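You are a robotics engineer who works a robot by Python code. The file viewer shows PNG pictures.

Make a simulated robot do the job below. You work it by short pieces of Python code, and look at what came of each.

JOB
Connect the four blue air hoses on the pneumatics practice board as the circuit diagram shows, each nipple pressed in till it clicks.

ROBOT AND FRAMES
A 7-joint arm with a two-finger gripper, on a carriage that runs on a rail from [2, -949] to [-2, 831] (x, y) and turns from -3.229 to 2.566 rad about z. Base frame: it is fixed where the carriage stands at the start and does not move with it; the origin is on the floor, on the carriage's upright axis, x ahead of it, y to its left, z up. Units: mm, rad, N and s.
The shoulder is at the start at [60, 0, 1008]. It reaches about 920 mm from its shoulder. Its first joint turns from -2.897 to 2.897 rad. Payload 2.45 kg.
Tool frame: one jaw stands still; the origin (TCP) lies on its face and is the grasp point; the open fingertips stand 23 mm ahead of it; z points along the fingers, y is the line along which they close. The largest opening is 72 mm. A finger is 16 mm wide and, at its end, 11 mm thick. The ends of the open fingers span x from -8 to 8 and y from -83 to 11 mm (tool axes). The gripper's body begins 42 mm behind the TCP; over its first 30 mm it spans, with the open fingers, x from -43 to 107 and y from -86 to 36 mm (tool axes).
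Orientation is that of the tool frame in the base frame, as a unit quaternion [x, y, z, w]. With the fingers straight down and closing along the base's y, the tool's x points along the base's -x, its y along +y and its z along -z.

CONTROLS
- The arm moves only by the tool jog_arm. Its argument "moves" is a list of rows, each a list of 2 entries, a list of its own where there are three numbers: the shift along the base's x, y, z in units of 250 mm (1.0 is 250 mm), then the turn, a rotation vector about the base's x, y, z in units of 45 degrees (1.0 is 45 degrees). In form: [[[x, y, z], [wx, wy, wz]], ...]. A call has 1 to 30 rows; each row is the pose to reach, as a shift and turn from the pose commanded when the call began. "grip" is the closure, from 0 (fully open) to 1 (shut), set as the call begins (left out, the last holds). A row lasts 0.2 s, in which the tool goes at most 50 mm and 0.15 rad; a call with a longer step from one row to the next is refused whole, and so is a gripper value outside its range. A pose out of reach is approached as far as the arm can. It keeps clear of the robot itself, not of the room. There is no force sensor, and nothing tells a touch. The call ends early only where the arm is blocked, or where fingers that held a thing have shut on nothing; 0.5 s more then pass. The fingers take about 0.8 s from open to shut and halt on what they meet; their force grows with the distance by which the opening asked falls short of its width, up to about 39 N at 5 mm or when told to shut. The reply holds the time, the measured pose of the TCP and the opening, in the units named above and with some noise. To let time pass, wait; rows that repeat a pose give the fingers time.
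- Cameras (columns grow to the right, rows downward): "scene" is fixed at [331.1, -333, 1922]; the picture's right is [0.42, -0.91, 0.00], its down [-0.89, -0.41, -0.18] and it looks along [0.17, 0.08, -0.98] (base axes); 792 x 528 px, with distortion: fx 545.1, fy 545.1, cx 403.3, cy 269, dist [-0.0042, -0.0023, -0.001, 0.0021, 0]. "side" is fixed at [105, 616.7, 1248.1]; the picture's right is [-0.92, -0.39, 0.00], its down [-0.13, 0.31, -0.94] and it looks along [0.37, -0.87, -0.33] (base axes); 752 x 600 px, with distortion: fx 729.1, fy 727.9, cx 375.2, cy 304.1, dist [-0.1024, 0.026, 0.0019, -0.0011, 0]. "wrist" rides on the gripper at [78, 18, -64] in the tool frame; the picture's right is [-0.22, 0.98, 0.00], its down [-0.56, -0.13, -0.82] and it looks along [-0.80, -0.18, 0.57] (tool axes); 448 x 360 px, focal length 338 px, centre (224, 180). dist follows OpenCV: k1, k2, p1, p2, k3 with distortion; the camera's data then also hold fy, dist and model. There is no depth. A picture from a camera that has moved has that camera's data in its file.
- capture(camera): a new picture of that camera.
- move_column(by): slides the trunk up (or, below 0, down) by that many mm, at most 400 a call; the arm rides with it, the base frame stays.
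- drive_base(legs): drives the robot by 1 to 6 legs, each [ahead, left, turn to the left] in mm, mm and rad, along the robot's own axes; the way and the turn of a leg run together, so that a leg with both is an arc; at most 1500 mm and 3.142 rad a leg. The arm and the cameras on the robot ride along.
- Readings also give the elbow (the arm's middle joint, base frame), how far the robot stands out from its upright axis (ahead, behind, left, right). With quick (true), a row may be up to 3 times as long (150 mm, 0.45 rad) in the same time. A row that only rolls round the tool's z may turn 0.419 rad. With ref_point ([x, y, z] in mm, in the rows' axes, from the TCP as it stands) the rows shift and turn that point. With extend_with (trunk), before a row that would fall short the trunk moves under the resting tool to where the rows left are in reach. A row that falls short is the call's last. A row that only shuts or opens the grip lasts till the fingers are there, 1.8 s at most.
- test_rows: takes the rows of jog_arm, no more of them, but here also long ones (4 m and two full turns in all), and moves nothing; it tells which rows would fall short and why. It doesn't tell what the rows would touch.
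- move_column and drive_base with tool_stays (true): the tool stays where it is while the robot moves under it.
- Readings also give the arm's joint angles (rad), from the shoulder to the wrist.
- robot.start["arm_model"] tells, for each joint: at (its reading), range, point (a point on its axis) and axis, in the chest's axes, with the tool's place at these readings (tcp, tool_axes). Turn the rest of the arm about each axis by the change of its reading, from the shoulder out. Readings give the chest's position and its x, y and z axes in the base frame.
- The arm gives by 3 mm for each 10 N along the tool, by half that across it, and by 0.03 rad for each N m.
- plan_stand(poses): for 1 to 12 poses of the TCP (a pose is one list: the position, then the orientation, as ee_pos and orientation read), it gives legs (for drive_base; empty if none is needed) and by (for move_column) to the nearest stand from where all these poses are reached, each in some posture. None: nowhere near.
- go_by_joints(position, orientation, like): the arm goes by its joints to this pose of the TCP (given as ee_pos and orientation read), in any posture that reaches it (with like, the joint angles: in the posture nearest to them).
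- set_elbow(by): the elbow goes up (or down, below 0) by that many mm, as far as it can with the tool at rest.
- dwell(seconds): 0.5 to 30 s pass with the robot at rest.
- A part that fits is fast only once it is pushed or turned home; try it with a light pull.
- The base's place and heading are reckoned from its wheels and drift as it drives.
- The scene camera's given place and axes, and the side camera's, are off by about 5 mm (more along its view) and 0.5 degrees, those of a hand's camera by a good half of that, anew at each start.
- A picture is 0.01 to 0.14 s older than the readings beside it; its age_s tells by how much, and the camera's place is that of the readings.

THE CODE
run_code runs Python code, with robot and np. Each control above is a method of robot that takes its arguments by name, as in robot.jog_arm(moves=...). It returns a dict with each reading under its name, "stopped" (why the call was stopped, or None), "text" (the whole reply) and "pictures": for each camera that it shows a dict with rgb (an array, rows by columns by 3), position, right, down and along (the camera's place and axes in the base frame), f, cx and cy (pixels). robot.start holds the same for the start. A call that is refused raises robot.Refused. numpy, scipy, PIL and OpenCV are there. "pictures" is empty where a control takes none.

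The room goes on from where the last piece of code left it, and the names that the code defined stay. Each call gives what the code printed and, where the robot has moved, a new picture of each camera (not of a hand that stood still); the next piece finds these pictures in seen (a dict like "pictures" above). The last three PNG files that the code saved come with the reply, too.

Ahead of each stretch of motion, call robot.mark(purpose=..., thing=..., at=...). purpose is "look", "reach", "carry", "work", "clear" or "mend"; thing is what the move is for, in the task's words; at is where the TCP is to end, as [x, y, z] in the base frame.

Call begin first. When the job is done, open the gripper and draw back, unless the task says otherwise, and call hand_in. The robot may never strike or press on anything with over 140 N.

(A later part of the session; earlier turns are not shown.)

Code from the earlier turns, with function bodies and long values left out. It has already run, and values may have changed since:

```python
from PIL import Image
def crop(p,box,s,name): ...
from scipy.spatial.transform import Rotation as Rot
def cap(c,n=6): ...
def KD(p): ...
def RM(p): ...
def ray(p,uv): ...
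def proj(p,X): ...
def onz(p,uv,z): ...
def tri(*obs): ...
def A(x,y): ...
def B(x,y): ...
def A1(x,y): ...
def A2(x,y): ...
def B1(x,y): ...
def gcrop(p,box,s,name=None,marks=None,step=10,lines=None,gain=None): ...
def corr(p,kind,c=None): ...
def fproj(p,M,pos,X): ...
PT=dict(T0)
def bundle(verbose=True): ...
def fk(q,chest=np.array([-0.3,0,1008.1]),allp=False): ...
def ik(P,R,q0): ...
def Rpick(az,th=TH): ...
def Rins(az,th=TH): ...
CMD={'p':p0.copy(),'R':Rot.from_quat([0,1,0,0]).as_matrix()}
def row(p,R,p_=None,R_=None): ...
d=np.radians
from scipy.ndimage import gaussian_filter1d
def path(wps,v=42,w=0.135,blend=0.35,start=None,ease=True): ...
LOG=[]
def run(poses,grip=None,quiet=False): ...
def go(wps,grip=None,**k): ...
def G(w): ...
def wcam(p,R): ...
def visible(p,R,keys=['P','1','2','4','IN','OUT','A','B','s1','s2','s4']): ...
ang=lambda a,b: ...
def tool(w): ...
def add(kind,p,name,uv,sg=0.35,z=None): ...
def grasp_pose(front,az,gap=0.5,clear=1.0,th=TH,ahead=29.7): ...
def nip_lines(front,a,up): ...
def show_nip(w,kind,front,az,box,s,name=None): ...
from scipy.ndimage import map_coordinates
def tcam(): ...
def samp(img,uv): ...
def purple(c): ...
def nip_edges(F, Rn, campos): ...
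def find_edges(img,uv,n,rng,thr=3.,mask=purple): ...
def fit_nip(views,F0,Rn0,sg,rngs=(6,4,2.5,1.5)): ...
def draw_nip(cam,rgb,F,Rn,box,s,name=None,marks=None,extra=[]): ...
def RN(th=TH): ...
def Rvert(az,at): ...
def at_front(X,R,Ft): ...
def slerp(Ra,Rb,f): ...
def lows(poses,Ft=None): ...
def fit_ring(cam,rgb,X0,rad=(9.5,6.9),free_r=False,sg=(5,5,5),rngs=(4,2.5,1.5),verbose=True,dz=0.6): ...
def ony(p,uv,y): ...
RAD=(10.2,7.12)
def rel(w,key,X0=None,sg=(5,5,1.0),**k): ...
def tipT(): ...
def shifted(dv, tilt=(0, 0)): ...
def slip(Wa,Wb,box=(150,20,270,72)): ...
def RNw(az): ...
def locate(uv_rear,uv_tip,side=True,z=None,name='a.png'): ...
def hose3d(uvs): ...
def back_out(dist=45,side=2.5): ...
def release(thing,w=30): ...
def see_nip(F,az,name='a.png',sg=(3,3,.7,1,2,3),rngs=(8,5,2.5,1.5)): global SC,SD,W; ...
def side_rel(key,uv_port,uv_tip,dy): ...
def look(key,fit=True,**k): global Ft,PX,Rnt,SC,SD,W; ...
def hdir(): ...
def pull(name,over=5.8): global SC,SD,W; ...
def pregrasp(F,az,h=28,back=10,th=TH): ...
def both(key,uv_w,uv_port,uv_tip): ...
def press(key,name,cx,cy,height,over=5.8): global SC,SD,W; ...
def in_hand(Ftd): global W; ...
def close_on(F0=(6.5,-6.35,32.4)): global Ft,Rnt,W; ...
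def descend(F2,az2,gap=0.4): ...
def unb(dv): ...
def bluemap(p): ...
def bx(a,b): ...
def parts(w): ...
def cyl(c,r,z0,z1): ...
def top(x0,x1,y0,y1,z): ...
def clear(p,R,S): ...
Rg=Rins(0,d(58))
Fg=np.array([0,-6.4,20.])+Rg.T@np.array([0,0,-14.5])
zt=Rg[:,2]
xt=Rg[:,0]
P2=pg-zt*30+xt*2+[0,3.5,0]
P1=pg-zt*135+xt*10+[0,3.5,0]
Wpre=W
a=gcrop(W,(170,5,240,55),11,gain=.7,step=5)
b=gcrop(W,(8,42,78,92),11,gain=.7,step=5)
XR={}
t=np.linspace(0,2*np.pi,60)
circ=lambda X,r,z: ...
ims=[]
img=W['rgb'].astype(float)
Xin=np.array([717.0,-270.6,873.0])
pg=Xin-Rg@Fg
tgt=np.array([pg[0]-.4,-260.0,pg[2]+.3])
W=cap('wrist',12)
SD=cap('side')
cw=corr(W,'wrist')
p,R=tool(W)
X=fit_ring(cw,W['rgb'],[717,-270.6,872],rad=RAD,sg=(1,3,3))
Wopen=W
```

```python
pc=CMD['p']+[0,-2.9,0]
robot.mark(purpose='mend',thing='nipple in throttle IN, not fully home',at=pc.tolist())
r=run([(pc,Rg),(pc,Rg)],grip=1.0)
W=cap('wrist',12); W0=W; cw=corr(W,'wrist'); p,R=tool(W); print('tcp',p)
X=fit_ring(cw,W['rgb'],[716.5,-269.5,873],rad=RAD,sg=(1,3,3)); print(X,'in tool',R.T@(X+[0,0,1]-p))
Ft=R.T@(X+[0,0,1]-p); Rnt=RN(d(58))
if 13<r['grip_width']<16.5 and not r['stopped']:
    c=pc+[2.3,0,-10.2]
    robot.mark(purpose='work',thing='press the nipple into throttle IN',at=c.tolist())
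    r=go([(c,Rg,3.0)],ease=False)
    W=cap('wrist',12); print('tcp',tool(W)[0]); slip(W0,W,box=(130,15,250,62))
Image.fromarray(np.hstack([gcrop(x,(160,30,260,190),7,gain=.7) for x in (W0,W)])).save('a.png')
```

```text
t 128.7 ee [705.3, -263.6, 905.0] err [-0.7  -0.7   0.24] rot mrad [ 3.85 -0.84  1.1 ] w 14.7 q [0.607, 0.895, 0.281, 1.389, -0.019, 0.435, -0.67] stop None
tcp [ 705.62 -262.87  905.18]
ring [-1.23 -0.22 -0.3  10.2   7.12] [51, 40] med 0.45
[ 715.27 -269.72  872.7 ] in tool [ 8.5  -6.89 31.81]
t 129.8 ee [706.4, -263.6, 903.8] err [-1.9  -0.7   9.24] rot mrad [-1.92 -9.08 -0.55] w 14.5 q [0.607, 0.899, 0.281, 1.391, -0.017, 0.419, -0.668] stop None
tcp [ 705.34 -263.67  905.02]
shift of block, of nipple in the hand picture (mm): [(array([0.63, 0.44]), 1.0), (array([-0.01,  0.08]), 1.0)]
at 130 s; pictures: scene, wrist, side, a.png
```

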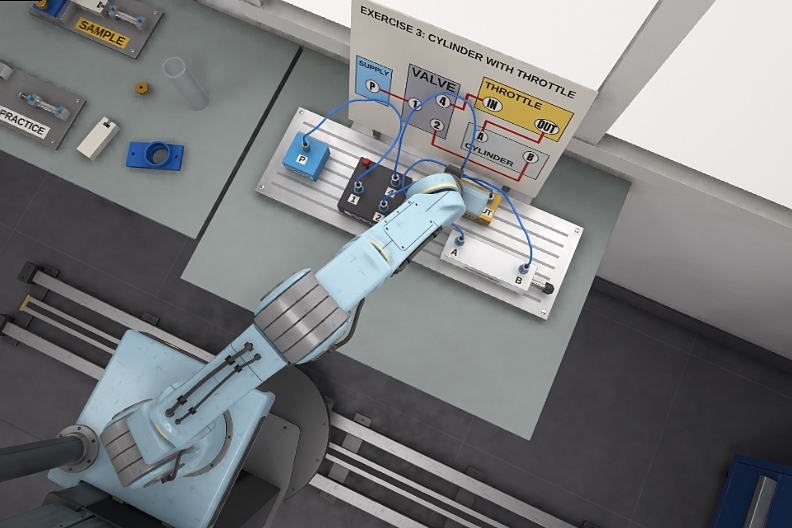

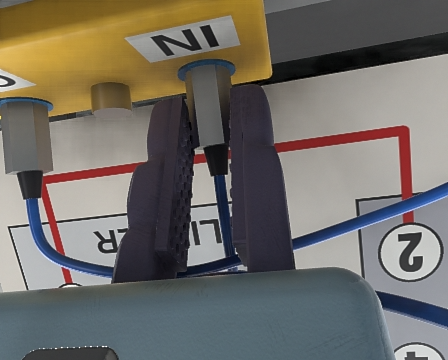

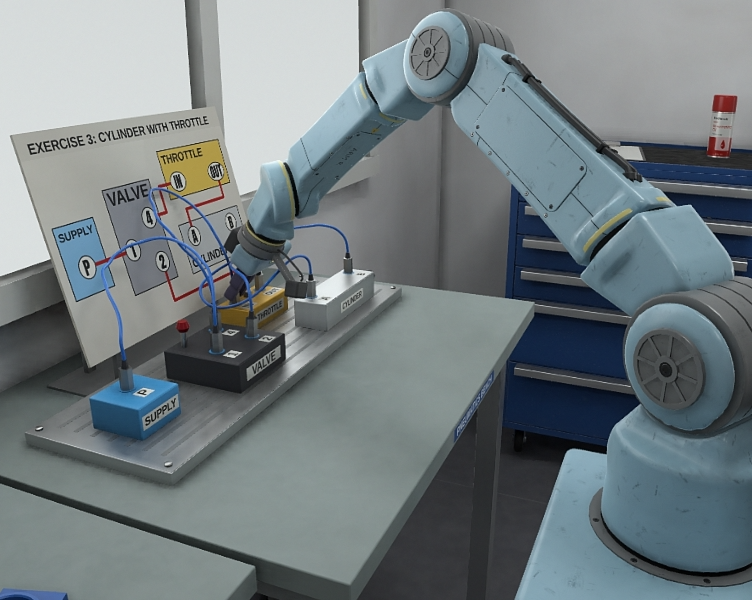

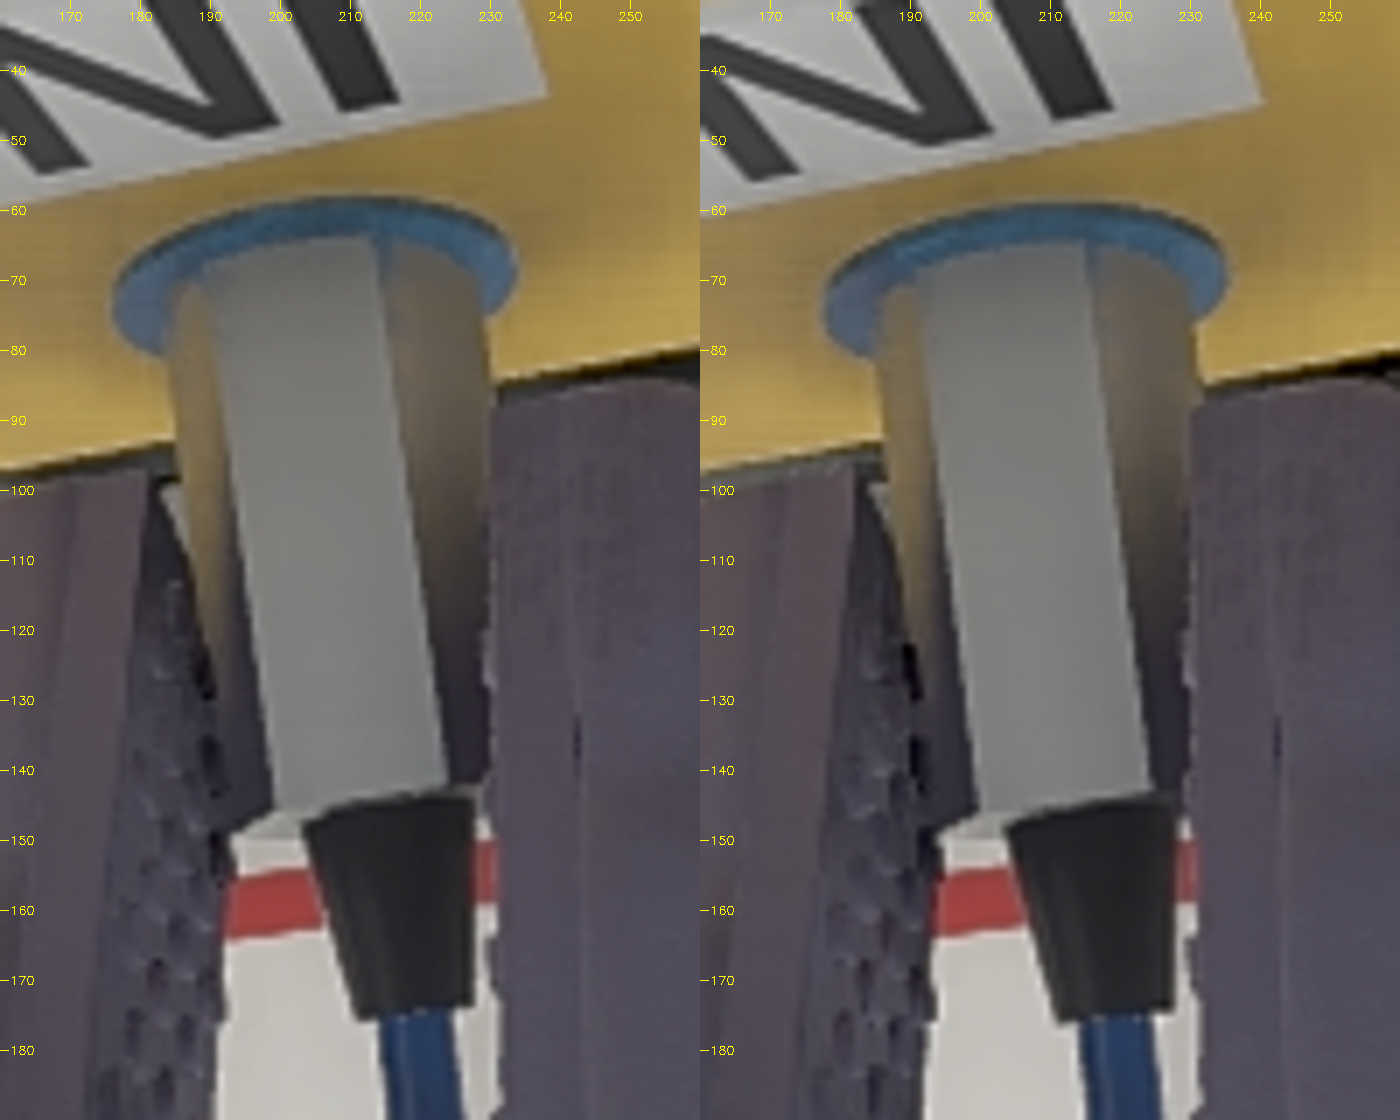

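```python
def heights(Wx,keys=('IN','OUT')):
    cw=corr(Wx,'wrist'); img=Wx['rgb'].astype(float); out=[]
    for k in keys:
        X=fit_ring(cw,Wx['rgb'],PT[k]+[-1.5,1,0],rad=RAD,sg=(.01,3,3),verbose=False)
        hc=cw['position']-X; hc[2]=0; hc/=np.linalg.norm(hc); sd=np.cross(hc,[0,0,1]); o={}
        ss=np.arange(-7,7,.05); u=proj(cw,X+[0,0,32]+np.outer(ss,sd)); pr=map_coordinates(img.mean(2),[u[:,1]-.5,u[:,0]-.5],order=3); g=gaussian_filter1d(pr,4,order=1)
        m=np.abs(ss)<5; s0=(ss[m][g[m].argmin()]+ss[m][g[m].argmax()])/2; o['edges']=(round(ss[m][g[m].argmin()],2),round(ss[m][g[m].argmax()],2))
        for nm,r_,z0,z1,f in [('cone top',2.6,33,39,lambda im:im[...,2]),('hex top',6.5,22,29,lambda im:-im.mean(2)),('ring edge',10.2,-2,2,lambda im:-im[...,0]),('hex bottom',7.1,-1,3,lambda im:im[...,0])]:
            zz=np.arange(z0,z1,.02); prof=0
            for s_ in np.linspace(-.8,.8,5):
                u=proj(cw,X+hc*r_+sd*s_+np.outer(zz,[0,0,1])); prof=prof+map_coordinates(f(img),[u[:,1]-.5,u[:,0]-.5],order=3)
            g=gaussian_filter1d(prof,8,order=1); o[nm]=round(zz[g.argmax()],2)
        print(k,X,o,'cone-ring',round(o['cone top']-o['ring edge'],2),'bottom-ring',round(o['hex bottom']-o['ring edge'],2))
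W=cap('wrist',20); W1=W
for nm,x in [('pre',Wpre),('open',Wopen),('grip',W0),('press',W1)]: print(nm); heights(x)
a=gcrop(W,(170,45,245,95),10,gain=.7,step=5); b=gcrop(W,(0,85,75,135),10,gain=.7,step=5)
Image.fromarray(np.hstack([a,b])).save('a.png')
```

```text
pre
IN [ 716.74 -270.67  872.02] {'edges': (np.float64(-3.35), np.float64(3.8)), 'cone top': np.float64(37.22), 'hex top': np.float64(27.16), 'ring edge': np.float64(0.36), 'hex bottom': np.float64(0.62)} cone-ring 36.86 bottom-ring 0.26
OUT [ 716.96 -342.96  872.  ] {'edges': (np.float64(-3.35), np.float64(3.7)), 'cone top': np.float64(35.96), 'hex top': np.float64(26.26), 'ring edge': np.float64(0.18), 'hex bottom': np.float64(-0.44)} cone-ring 35.78 bottom-ring -0.62
open
IN [ 716.74 -269.08  872.83] {'edges': (np.float64(-3.3), np.float64(3.8)), 'cone top': np.float64(36.82), 'hex top': np.float64(27.14), 'ring edge': np.float64(0.3), 'hex bottom': np.float64(0.82)} cone-ring 36.52 bottom-ring 0.52
OUT [ 716.96 -341.42  872.95] {'edges': (np.float64(-3.35), np.float64(3.45)), 'cone top': np.float64(36.18), 'hex top': np.float64(26.26), 'ring edge': np.float64(0.26), 'hex bottom': np.float64(-0.04)} cone-ring 35.92 bottom-ring -0.3
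grip
IN [ 716.74 -270.04  872.06] {'edges': (np.float64(-2.8), np.float64(4.3)), 'cone top': np.float64(36.96), 'hex top': np.float64(27.2), 'ring edge': np.float64(0.2), 'hex bottom': np.float64(0.8)} cone-ring 36.76 bottom-ring 0.6
OUT [ 716.96 -342.71  872.23] {'edges': (np.float64(-3.5), np.float64(5.0)), 'cone top': np.float64(36.24), 'hex top': np.float64(26.32), 'ring edge': np.float64(0.14), 'hex bottom': np.float64(-0.16)} cone-ring 36.1 bottom-ring -0.3
press
IN [ 716.74 -270.48  872.34] {'edges': (np.float64(-3.25), np.float64(3.9)), 'cone top': np.float64(36.68), 'hex top': np.float64(27.06), 'ring edge': np.float64(0.16), 'hex bottom': np.float64(0.76)} cone-ring 36.52 bottom-ring 0.6
OUT [ 716.96 -343.39  872.46] {'edges': (np.float64(-3.5), np.float64(5.0)), 'cone top': np.float64(36.3), 'hex top': np.float64(26.46), 'ring edge': np.float64(0.16), 'hex bottom': np.float64(-0.1)} cone-ring 36.14 bottom-ring -0.26
at 130 s; pictures: a.png
```

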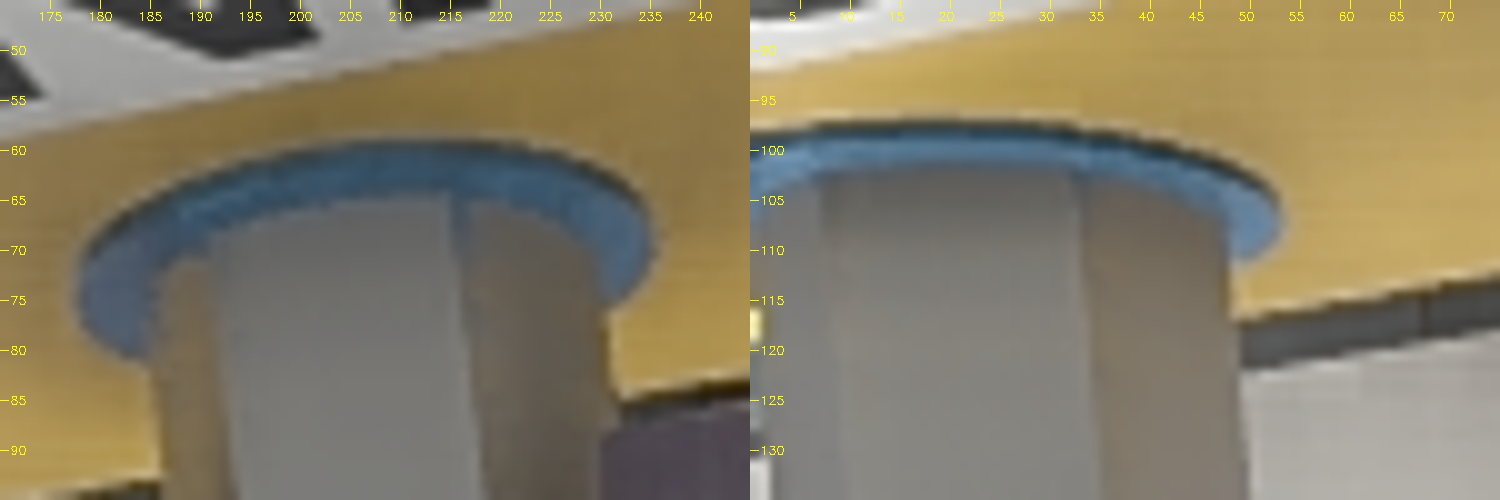

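```python
for i,(p_,R_,r_) in enumerate(LOG):
    e=np.array(r_['ee_pos'])-p_; 
    tip=p_+R_@np.array([7,-6.4,33]); k=min([k for k in PT if len(k)<4],key=lambda k:np.linalg.norm((PT[k]-tip)[:2]))
    if np.linalg.norm(PT[k]-tip)<28:
        et=R_.T@e; F=R_@(et/np.array([.15,.15,.3]))
        print(i,r_['time_s'],k,'cmd z',round(p_[2]-PT[k][2],1),'z',round(r_['ee_pos'][2]-PT[k][2],1),'err',e.round(1),'F',F.round(0),'rot',(1000*Rot.from_matrix(Rot.from_quat(r_['orientation']).as_matrix()@R_.T).as_rotvec()).round(0),'w',r_['grip_width'])
print(LOG[-1][2]['text'])
```

```text
7 13.6 4 cmd z 43.1 z 41.9 err [ 1.6  0.4 -1.2] F [ 7.  3. -3.] rot [ 1.  2. -1.] w 14.2
8 14.9 4 cmd z 28.6 z 32.9 err [1.5 0.5 4.3] F [15.  3. 21.] rot [-7. -9.  3.] w 14.2
9 15.6 4 cmd z 24.6 z 29.3 err [1.1 0.1 4.7] F [14.  1. 23.] rot [-5. -9.  3.] w 14.2
10 16.2 4 cmd z 32.8 z 29.4 err [ 2.5  0.  -3.4] F [  9.   0. -11.] rot [-2. -0.  2.] w 14.2
11 16.9 4 cmd z 30.3 z 31.5 err [-0.4 -0.7  1.2] F [-0. -5.  5.] rot [-0. -0.  2.] w 30.4
16 28.0 IN cmd z 51.7 z 52.1 err [-0.3 -1.   0.4] F [-1. -7.  1.] rot [-2.  0.  0.] w 14.1
17 29.1 IN cmd z 43.7 z 42.1 err [-1.  -1.6 -1.6] F [ -8. -10.  -8.] rot [2. 2. 1.] w 14.1
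18 30.4 IN cmd z 26.4 z 30.4 err [-0.9 -0.2  4. ] F [ 2. -1. 16.] rot [ 0. -0.  1.] w 14.1
19 31.0 IN cmd z 34.8 z 30.4 err [ 0.6 -0.3 -4.4] F [ -3.  -2. -18.] rot [ 5.  6. -0.] w 14.1
20 31.8 IN cmd z 32.3 z 32.1 err [-0.3 -0.1 -0.2] F [-2. -1. -1.] rot [-4.  2.  1.] w 23.4
24 42.0 P cmd z 48.0 z 47.2 err [ 1.3 -1.3 -0.8] F [ 6. -9. -2.] rot [-2.  1.  4.] w 14.5
25 42.9 P cmd z 43.6 z 44.1 err [0.3 0.  0.5] F [2. 0. 3.] rot [4. 1. 2.] w 14.5
26 44.4 P cmd z 25.0 z 29.2 err [-1.5 -0.1  4.2] F [-2. -1. 16.] rot [ 4. -6.  2.] w 14.5
27 45.2 P cmd z 33.4 z 29.4 err [-0.  -0.1 -4. ] F [ -6.  -1. -18.] rot [6. 4. 3.] w 14.5
28 45.9 P cmd z 30.9 z 30.5 err [-0.7 -0.6 -0.4] F [-5. -4. -3.] rot [-1.  1.  3.] w 22.2
33 56.1 1 cmd z 44.7 z 44.6 err [ 1.4 -0.9 -0.1] F [ 7. -6.  2.] rot [ 0.  3. -1.] w 14.5
34 56.8 1 cmd z 41.0 z 40.8 err [ 0.5  0.3 -0.2] F [ 2.  2. -0.] rot [1. 1. 1.] w 14.5
35 58.3 1 cmd z 22.9 z 27.8 err [-1.5 -0.5  4.9] F [-1. -3. 19.] rot [ -2. -10.   2.] w 14.5
36 58.8 1 cmd z 31.3 z 28.0 err [ 0.1 -0.7 -3.3] F [ -5.  -5. -14.] rot [3. 5. 2.] w 14.5
37 59.5 1 cmd z 28.8 z 28.9 err [-0.  -1.1  0.1] F [ 0. -7.  0.] rot [-2.  1.  4.] w 27.3
41 70.1 OUT cmd z 46.9 z 48.2 err [-1.  -0.6  1.3] F [-4. -2.  4.] rot [-4.  1. -0.] w 13.9
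42 71.1 OUT cmd z 42.0 z 43.0 err [ 0.7 -0.5  1.1] F [ 6. -3.  5.] rot [-1. -2.  1.] w 13.9
43 72.6 OUT cmd z 23.4 z 29.5 err [-0.4 -1.6  6.2] F [ 7. -5. 25.] rot [ -1. -11.  -0.] w 13.9
44 73.2 OUT cmd z 31.8 z 29.6 err [ 0.9 -1.  -2.1] F [ 3. -9. -9.] rot [-1. -4.  2.] w 14.4
45 74.0 OUT cmd z 29.3 z 29.8 err [-0.8 -0.6  0.6] F [-3. -3.  1.] rot [ 1. -2.  1.] w 22.0
51 87.4 A cmd z 45.6 z 46.1 err [ 1.3 -1.   0.5] F [ 9. -6.  3.] rot [-0.  0.  0.] w 14.3
52 88.0 A cmd z 42.2 z 42.5 err [ 1.3 -0.4  0.3] F [ 8. -3.  2.] rot [-2. -1. -0.] w 14.3
53 89.4 A cmd z 24.2 z 28.6 err [-0.6 -0.4  4.4] F [ 2.  2. 18.] rot [-3. -5. -1.] w 14.3
54 90.1 A cmd z 32.6 z 28.8 err [ 0.7  0.4 -3.8] F [ -1.  -1. -16.] rot [-4.  5.  0.] w 14.3
55 90.8 A cmd z 30.1 z 30.3 err [ 1.1 -0.2  0.2] F [ 7. -1.  2.] rot [-2. -1.  0.] w 26.9
59 102.1 2 cmd z 46.2 z 46.6 err [1.  0.5 0.4] F [6. 4. 3.] rot [-2.  2. -2.] w 14.6
60 102.7 2 cmd z 41.9 z 40.8 err [ 1.6  1.6 -1.1] F [ 8. 11. -3.] rot [ 0.  4. -5.] w 14.6
61 104.1 2 cmd z 24.5 z 29.5 err [0.5 1.3 5. ] F [11.  8. 22.] rot [ 2. -7.  0.] w 14.6
62 104.7 2 cmd z 32.9 z 29.7 err [ 1.9  0.9 -3.2] F [  6.   7. -12.] rot [ 7.  2. -0.] w 14.6
63 105.4 2 cmd z 30.4 z 30.9 err [ 0.2 -0.1  0.5] F [ 2. -1.  2.] rot [ 3. -2.  3.] w 27.2
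67 114.9 B cmd z 45.6 z 44.6 err [ 1.7  0.3 -1. ] F [ 8.  1. -2.] rot [-0.  3. -3.] w 14.3
68 115.6 B cmd z 42.6 z 42.2 err [ 0.3 -0.7 -0.4] F [ 1. -5. -2.] rot [-0.  4. -3.] w 14.3
69 117.2 B cmd z 25.0 z 30.9 err [ 1.1 -0.3  5.9] F [15. -0. 28.] rot [-2. -1. -2.] w 14.3
70 118.3 B cmd z 33.4 z 30.9 err [ 2.5 -0.2 -2.5] F [10. -3. -7.] rot [ 2.  2. -2.] w 14.3
71 120.3 B cmd z 21.8 z 29.2 err [-1.7 -1.7  7.4] F [ 2. -8. 29.] rot [-2. -1. -2.] w 14.3
72 121.0 B cmd z 32.7 z 29.5 err [-0.1 -1.5 -3.2] F [ -5. -11. -15.] rot [ 1. 10. -4.] w 14.3
73 121.8 B cmd z 30.2 z 29.4 err [ 0.  -0.2 -0.8] F [-1. -2. -4.] rot [-5. -1. -7.] w 27.1
76 127.5 IN cmd z 32.2 z 32.1 err [-0.3  0.  -0.1] F [-2.  0. -1.] rot [ 2. -1.  1.] w 23.1
77 128.7 IN cmd z 32.2 z 32.4 err [-0.7 -0.7  0.2] F [-4. -5. -0.] rot [ 4. -1.  1.] w 14.7
78 129.8 IN cmd z 22.0 z 31.2 err [-1.9 -0.7  9.2] F [ 3. -5. 37.] rot [-2. -9. -1.] w 14.5
time_s: 129.8
ee_pos: [706.4, -263.6, 903.8]
orientation: [0.0, 0.96, -0.001, 0.28]
grip_width: 14.5
joint angles: [0.607, 0.899, 0.281, 1.391, -0.017, 0.419, -0.668]
elbow: [348.4, -186.7, 1231.3]
joints allow a turn about the tool's z of: [4.712, -3.142]
trunk travel left (down, up): [-491.0, 99.0]
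robot x, y, heading: [2.7, -1.3, 0.001]
stands out: [725.0, 228.0, 1042.0, 1159.0]
chest position: [-1.6, -0.1, 1007.7]
chest axes: [[1.0, 0.0, 0.0017], [0.0, 1.0, -0.0006], [-0.0017, 0.0006, 1.0]]
at 130 s; pictures: none, as the robot has not moved
```

```python
tp=np.array([704.5,-263.4,909.5])
robot.mark(purpose='work',thing='light pull on the nipple in throttle IN',at=tp.tolist())
r=go([(tp,Rg,5.0)],ease=False)
W=cap('wrist',20); W2=W; p,R=tool(W); e=p-CMD['p']; print('tcp',p,'F',Rg@((Rg.T@e)/[.15,.15,.3]))
slip(W1,W,box=(130,15,250,62)); heights(W)
Image.fromarray(np.hstack([gcrop(x,(160,30,260,190),5,gain=.7) for x in (W0,W1,W)])).save('a.png')
```

```text
t 131.0 ee [706.7, -263.8, 904.1] err [ 2.2 -0.4 -5.4] rot mrad [ 2.47  1.08 -1.37] w 14.5 q [0.609, 0.894, 0.281, 1.389, -0.021, 0.438, -0.67] stop None
tcp [ 706.11 -263.08  904.86] F [  2.28   2.12 -17.4 ]
shift of block, of nipple in the hand picture (mm): [(array([-0.06, -0.47]), 0.99), (array([-0.03,  0.14]), 1.0)]
IN [ 716.74 -269.63  872.05] {'edges': (np.float64(4.8), np.float64(3.8)), 'cone top': np.float64(36.88), 'hex top': np.float64(27.34), 'ring edge': np.float64(0.2), 'hex bottom': np.float64(0.82)} cone-ring 36.68 bottom-ring 0.62
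OUT [ 716.96 -342.37  872.19] {'edges': (np.float64(-3.35), np.float64(5.0)), 'cone top': np.float64(36.32), 'hex top': np.float64(26.32), 'ring edge': np.float64(0.06), 'hex bottom': np.float64(0.84)} cone-ring 36.26 bottom-ring 0.78
at 131 s; pictures: scene, wrist, side, a.png
```

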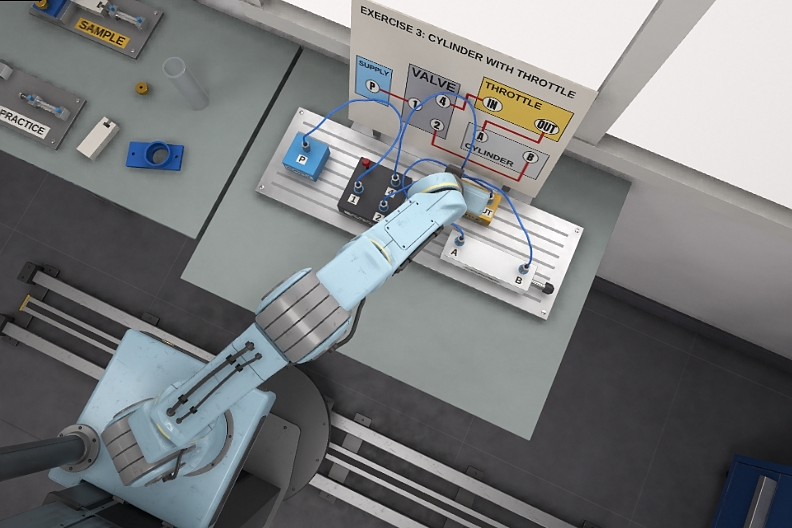

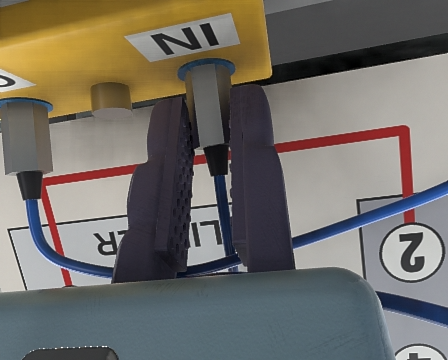

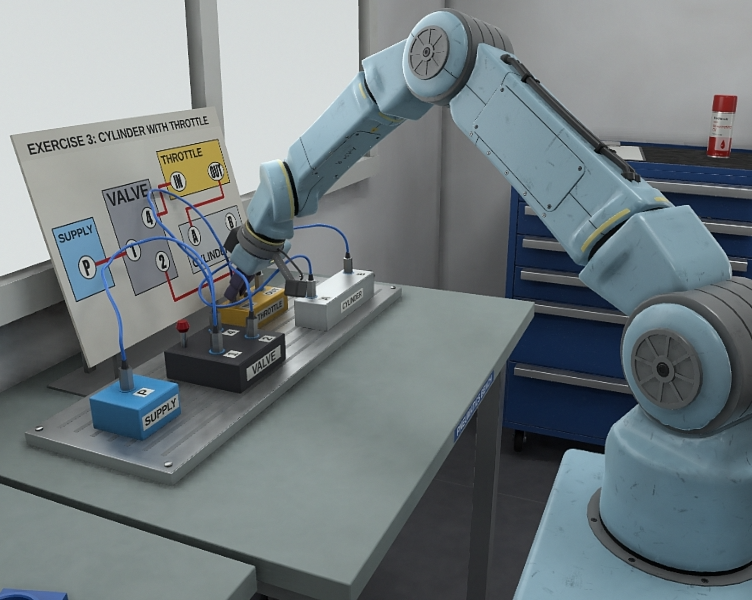

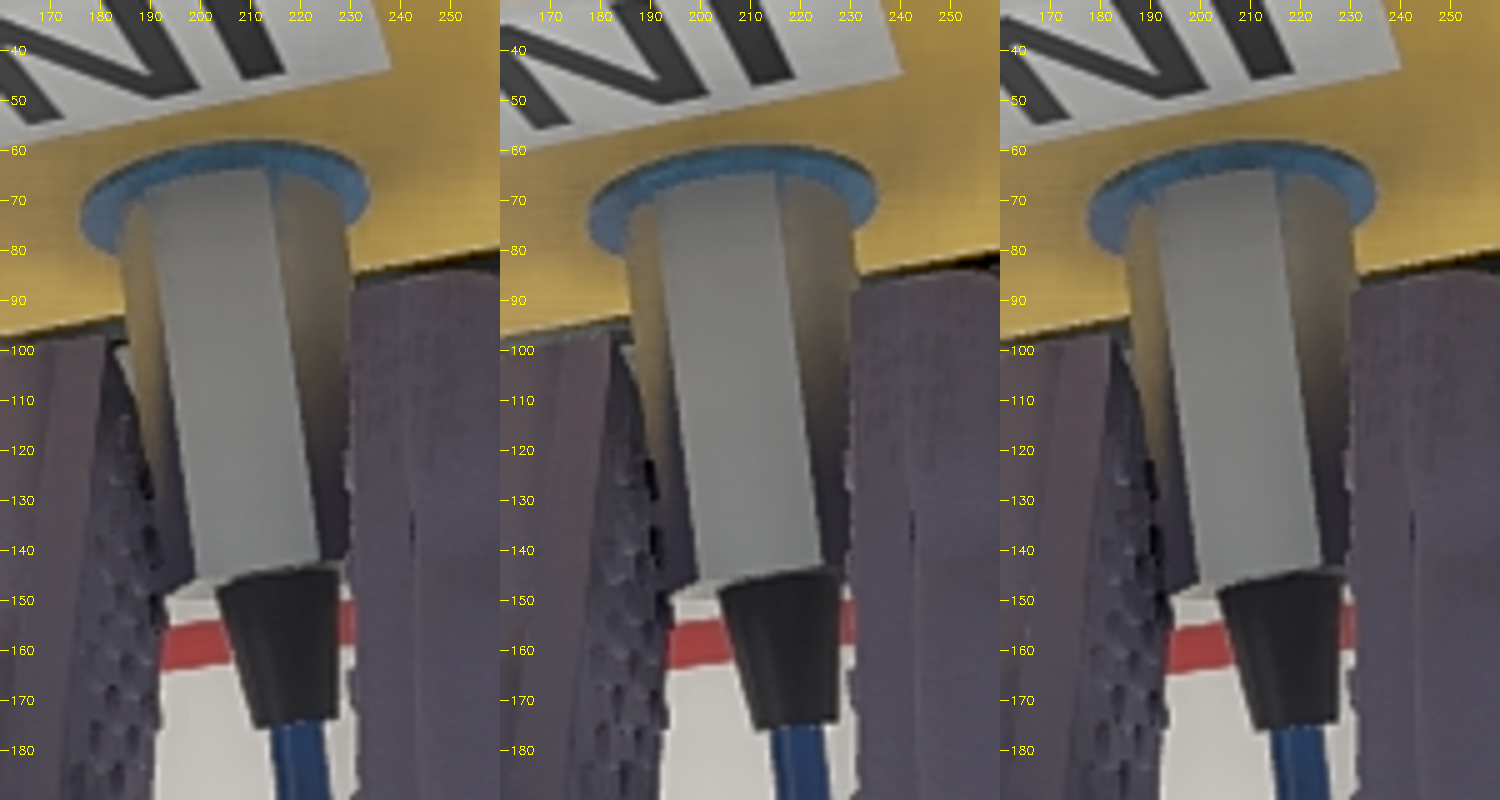

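```python
pend=np.array([560,-260,1040.])
robot.mark(purpose='clear',thing='nipple in throttle IN',at=pend.tolist())
r=run([(np.array([705.8,-262.0,904.8]),Rg)],grip=G(23))
if r['grip_width']<20: r=robot.dwell(seconds=0.5); print('waited',r['grip_width'])
if r['grip_width']>20:
    wb=[(CMD['p']-zt*8+[0,2.5,0],Rg,10),(P2+[0,.5,0],Rg,18),(pg-zt*70+xt*8+[0,4,0],Rg,28),(P1,Rg,36),(pend,Rg)]
    r=go(wb)
W=cap('wrist',12); SD=cap('side',10); SC=cap('scene',10)
gcrop(SC,(270,50,570,300),4,'a.png',gain=.8)
gcrop(SD,(70,150,420,450),3.5,'b.png',gain=.8)
Image.fromarray(W['rgb']).resize((1120,900),Image.BICUBIC).save('c.png')
```

```text
t 131.8 ee [705.9, -262.9, 905.3] err [ 0.1 -0.9  0.5] rot mrad [ 2.47  1.08 -1.37] w 23.4 q [0.606, 0.895, 0.279, 1.388, -0.021, 0.44, -0.668] stop None
t 133.9 ee [561.4, -259.1, 1040.1] err [1.4 0.9 0.1] rot mrad [ 0.   -0.84  0.  ] w 23.4 q [0.908, 0.457, 0.456, 1.806, 0.065, 0.508, -0.826] stop None
at 134 s; pictures: scene, wrist, side, a.png, b.png, c.png
```

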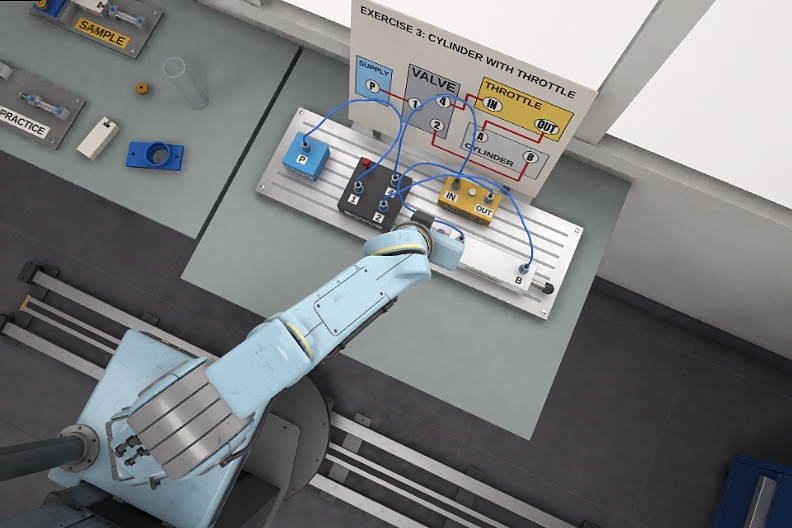

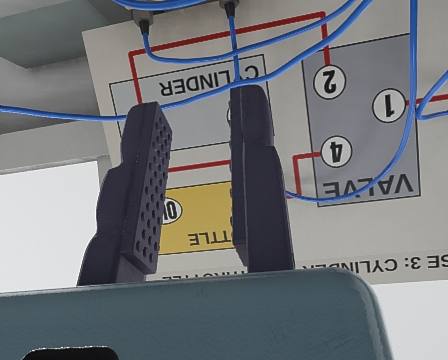

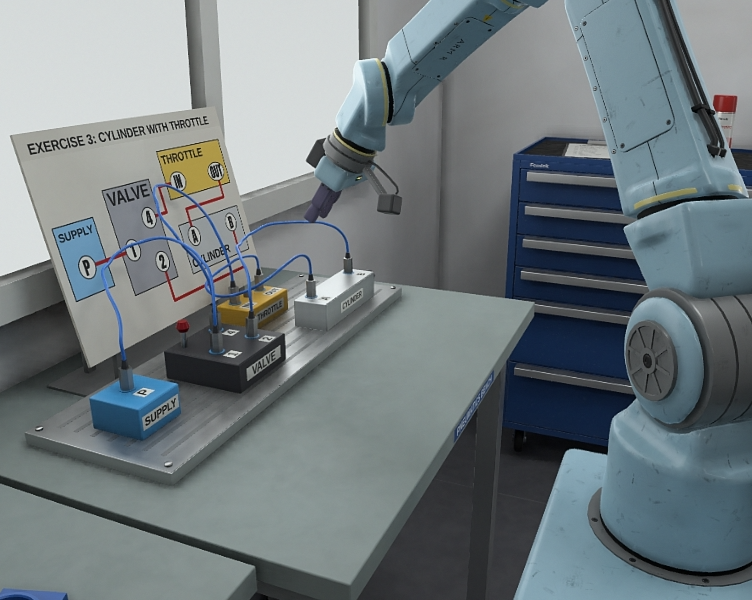

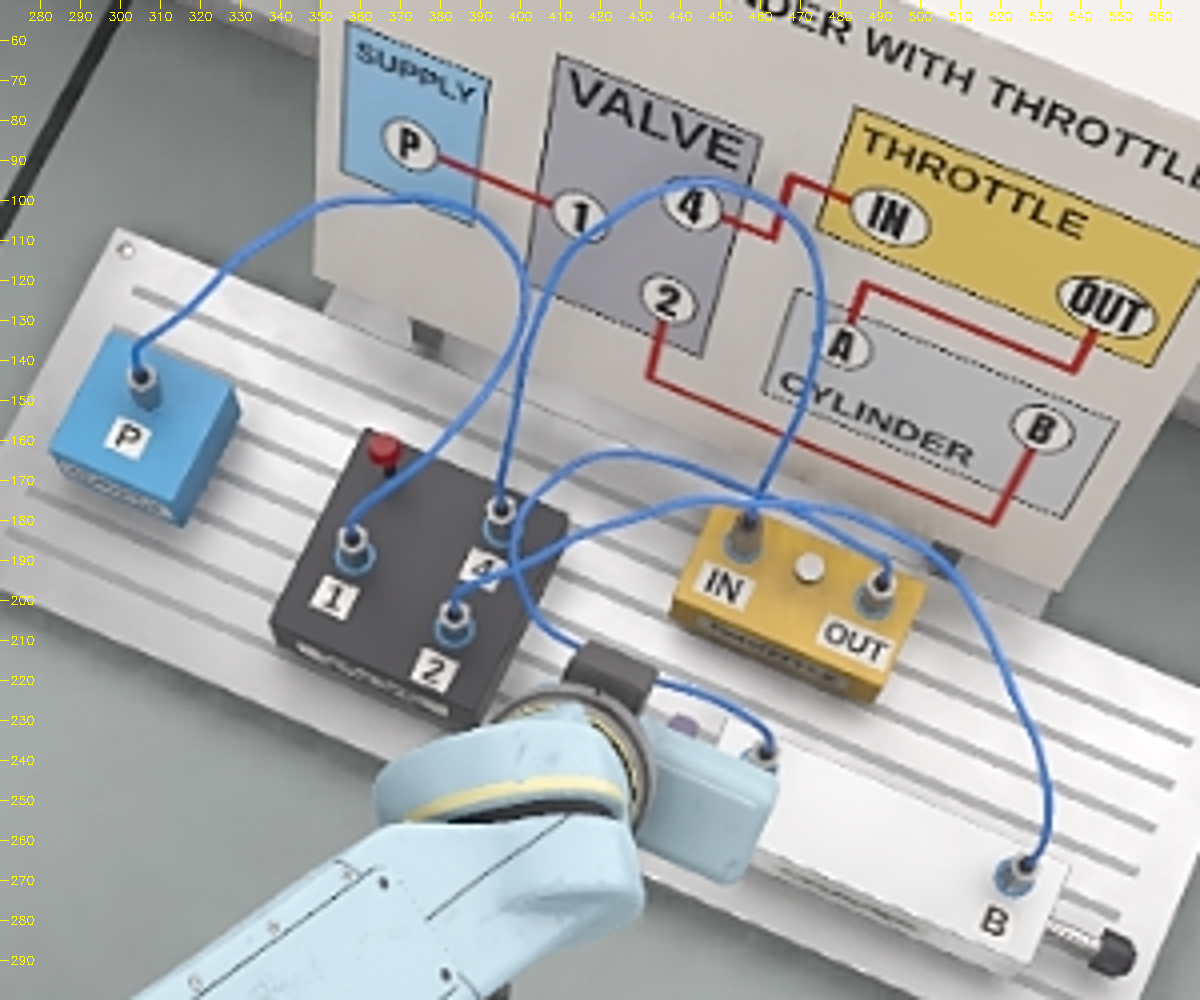

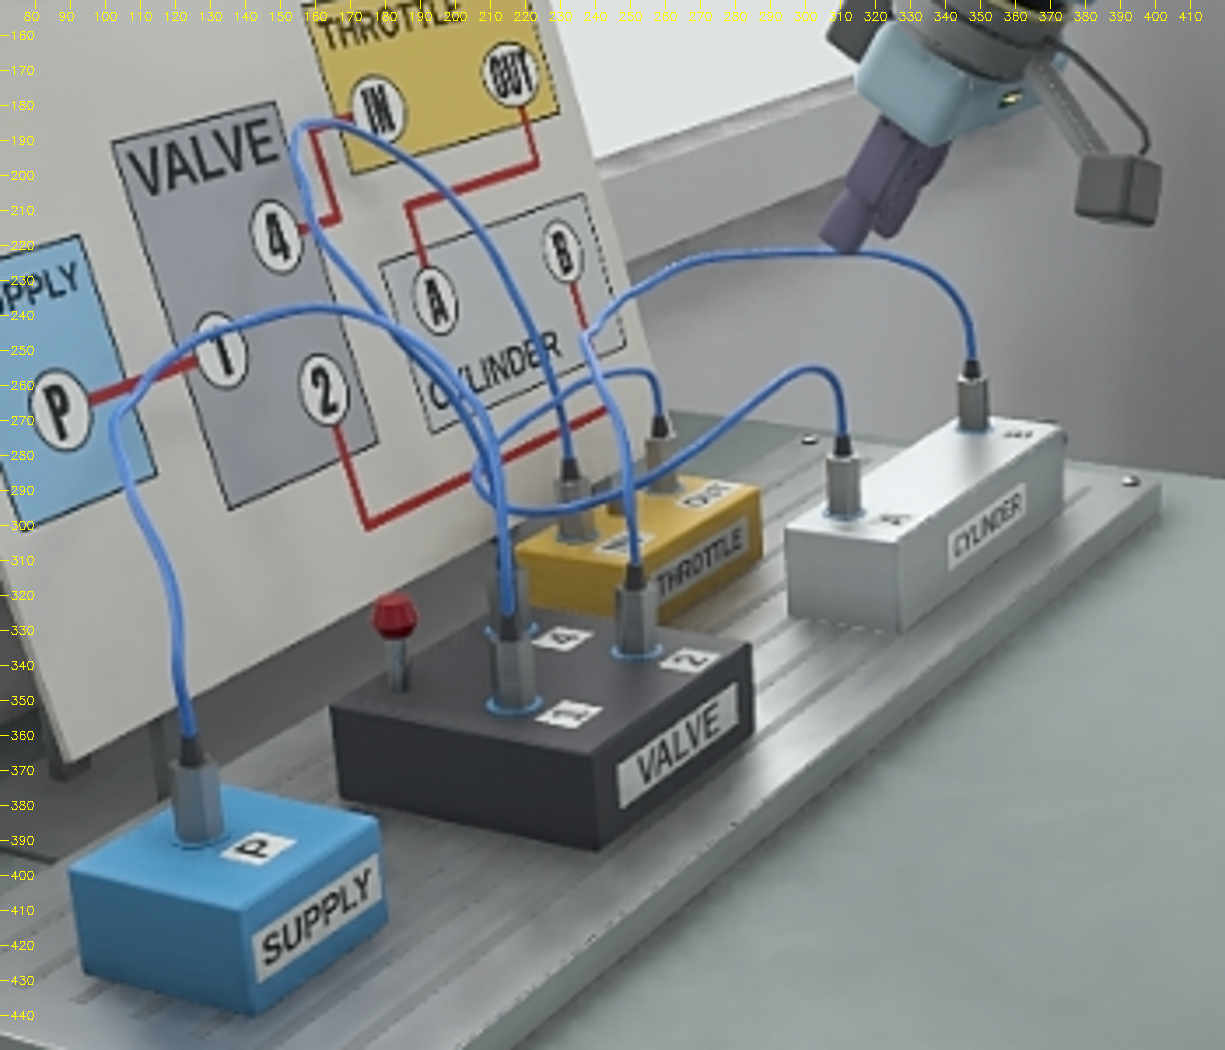

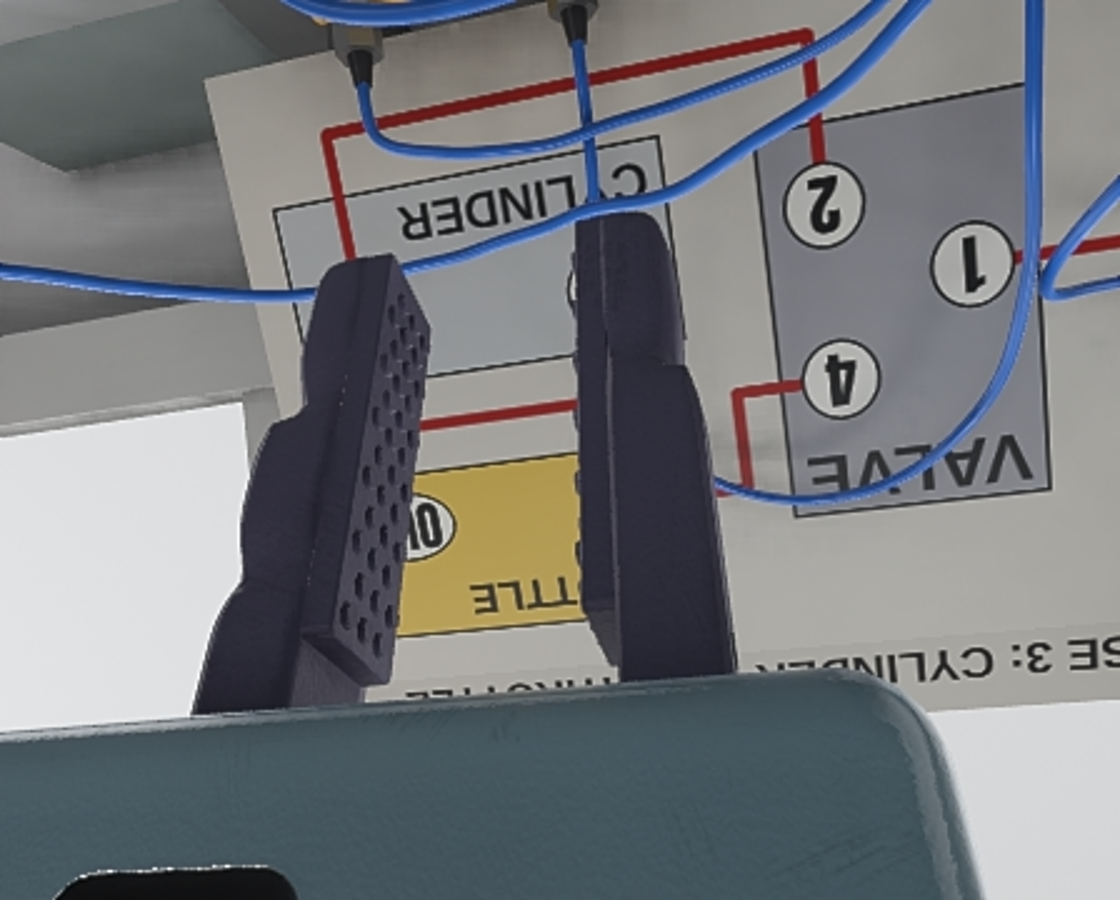

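```python
pend=np.array([450,-245,1070.])
ps=path([(pend,Rg)])
print(robot.test_rows(moves=[row(*x) for x in ps])['text'])
robot.mark(purpose='clear',thing='pneumatics practice board',at=pend.tolist())
r=run(ps,grip=0.0)
SD=cap('side',10); SC=cap('scene',10)
gcrop(SC,(270,50,570,300),4,'a.png',gain=.8)
S0=robot.start['pictures']
Image.fromarray(np.hstack([S0['scene']['rgb'],SC['rgb']])).save('b.png')
Image.fromarray(np.hstack([gcrop(x,(0,100,420,490),2) for x in (S0['side'],SD)])).save('c.png')
```

```text
every row is in reach
t 135.2 ee [450.0, -244.8, 1071.1] err [-0.   0.2  1.1] rot mrad [ 0.55 -0.84 -1.92] w 71.9 q [1.274, 0.213, 0.668, 2.084, 0.3, 0.548, -1.136] stop None
at 135 s; pictures: scene, wrist, side, a.png, b.png, c.png
```

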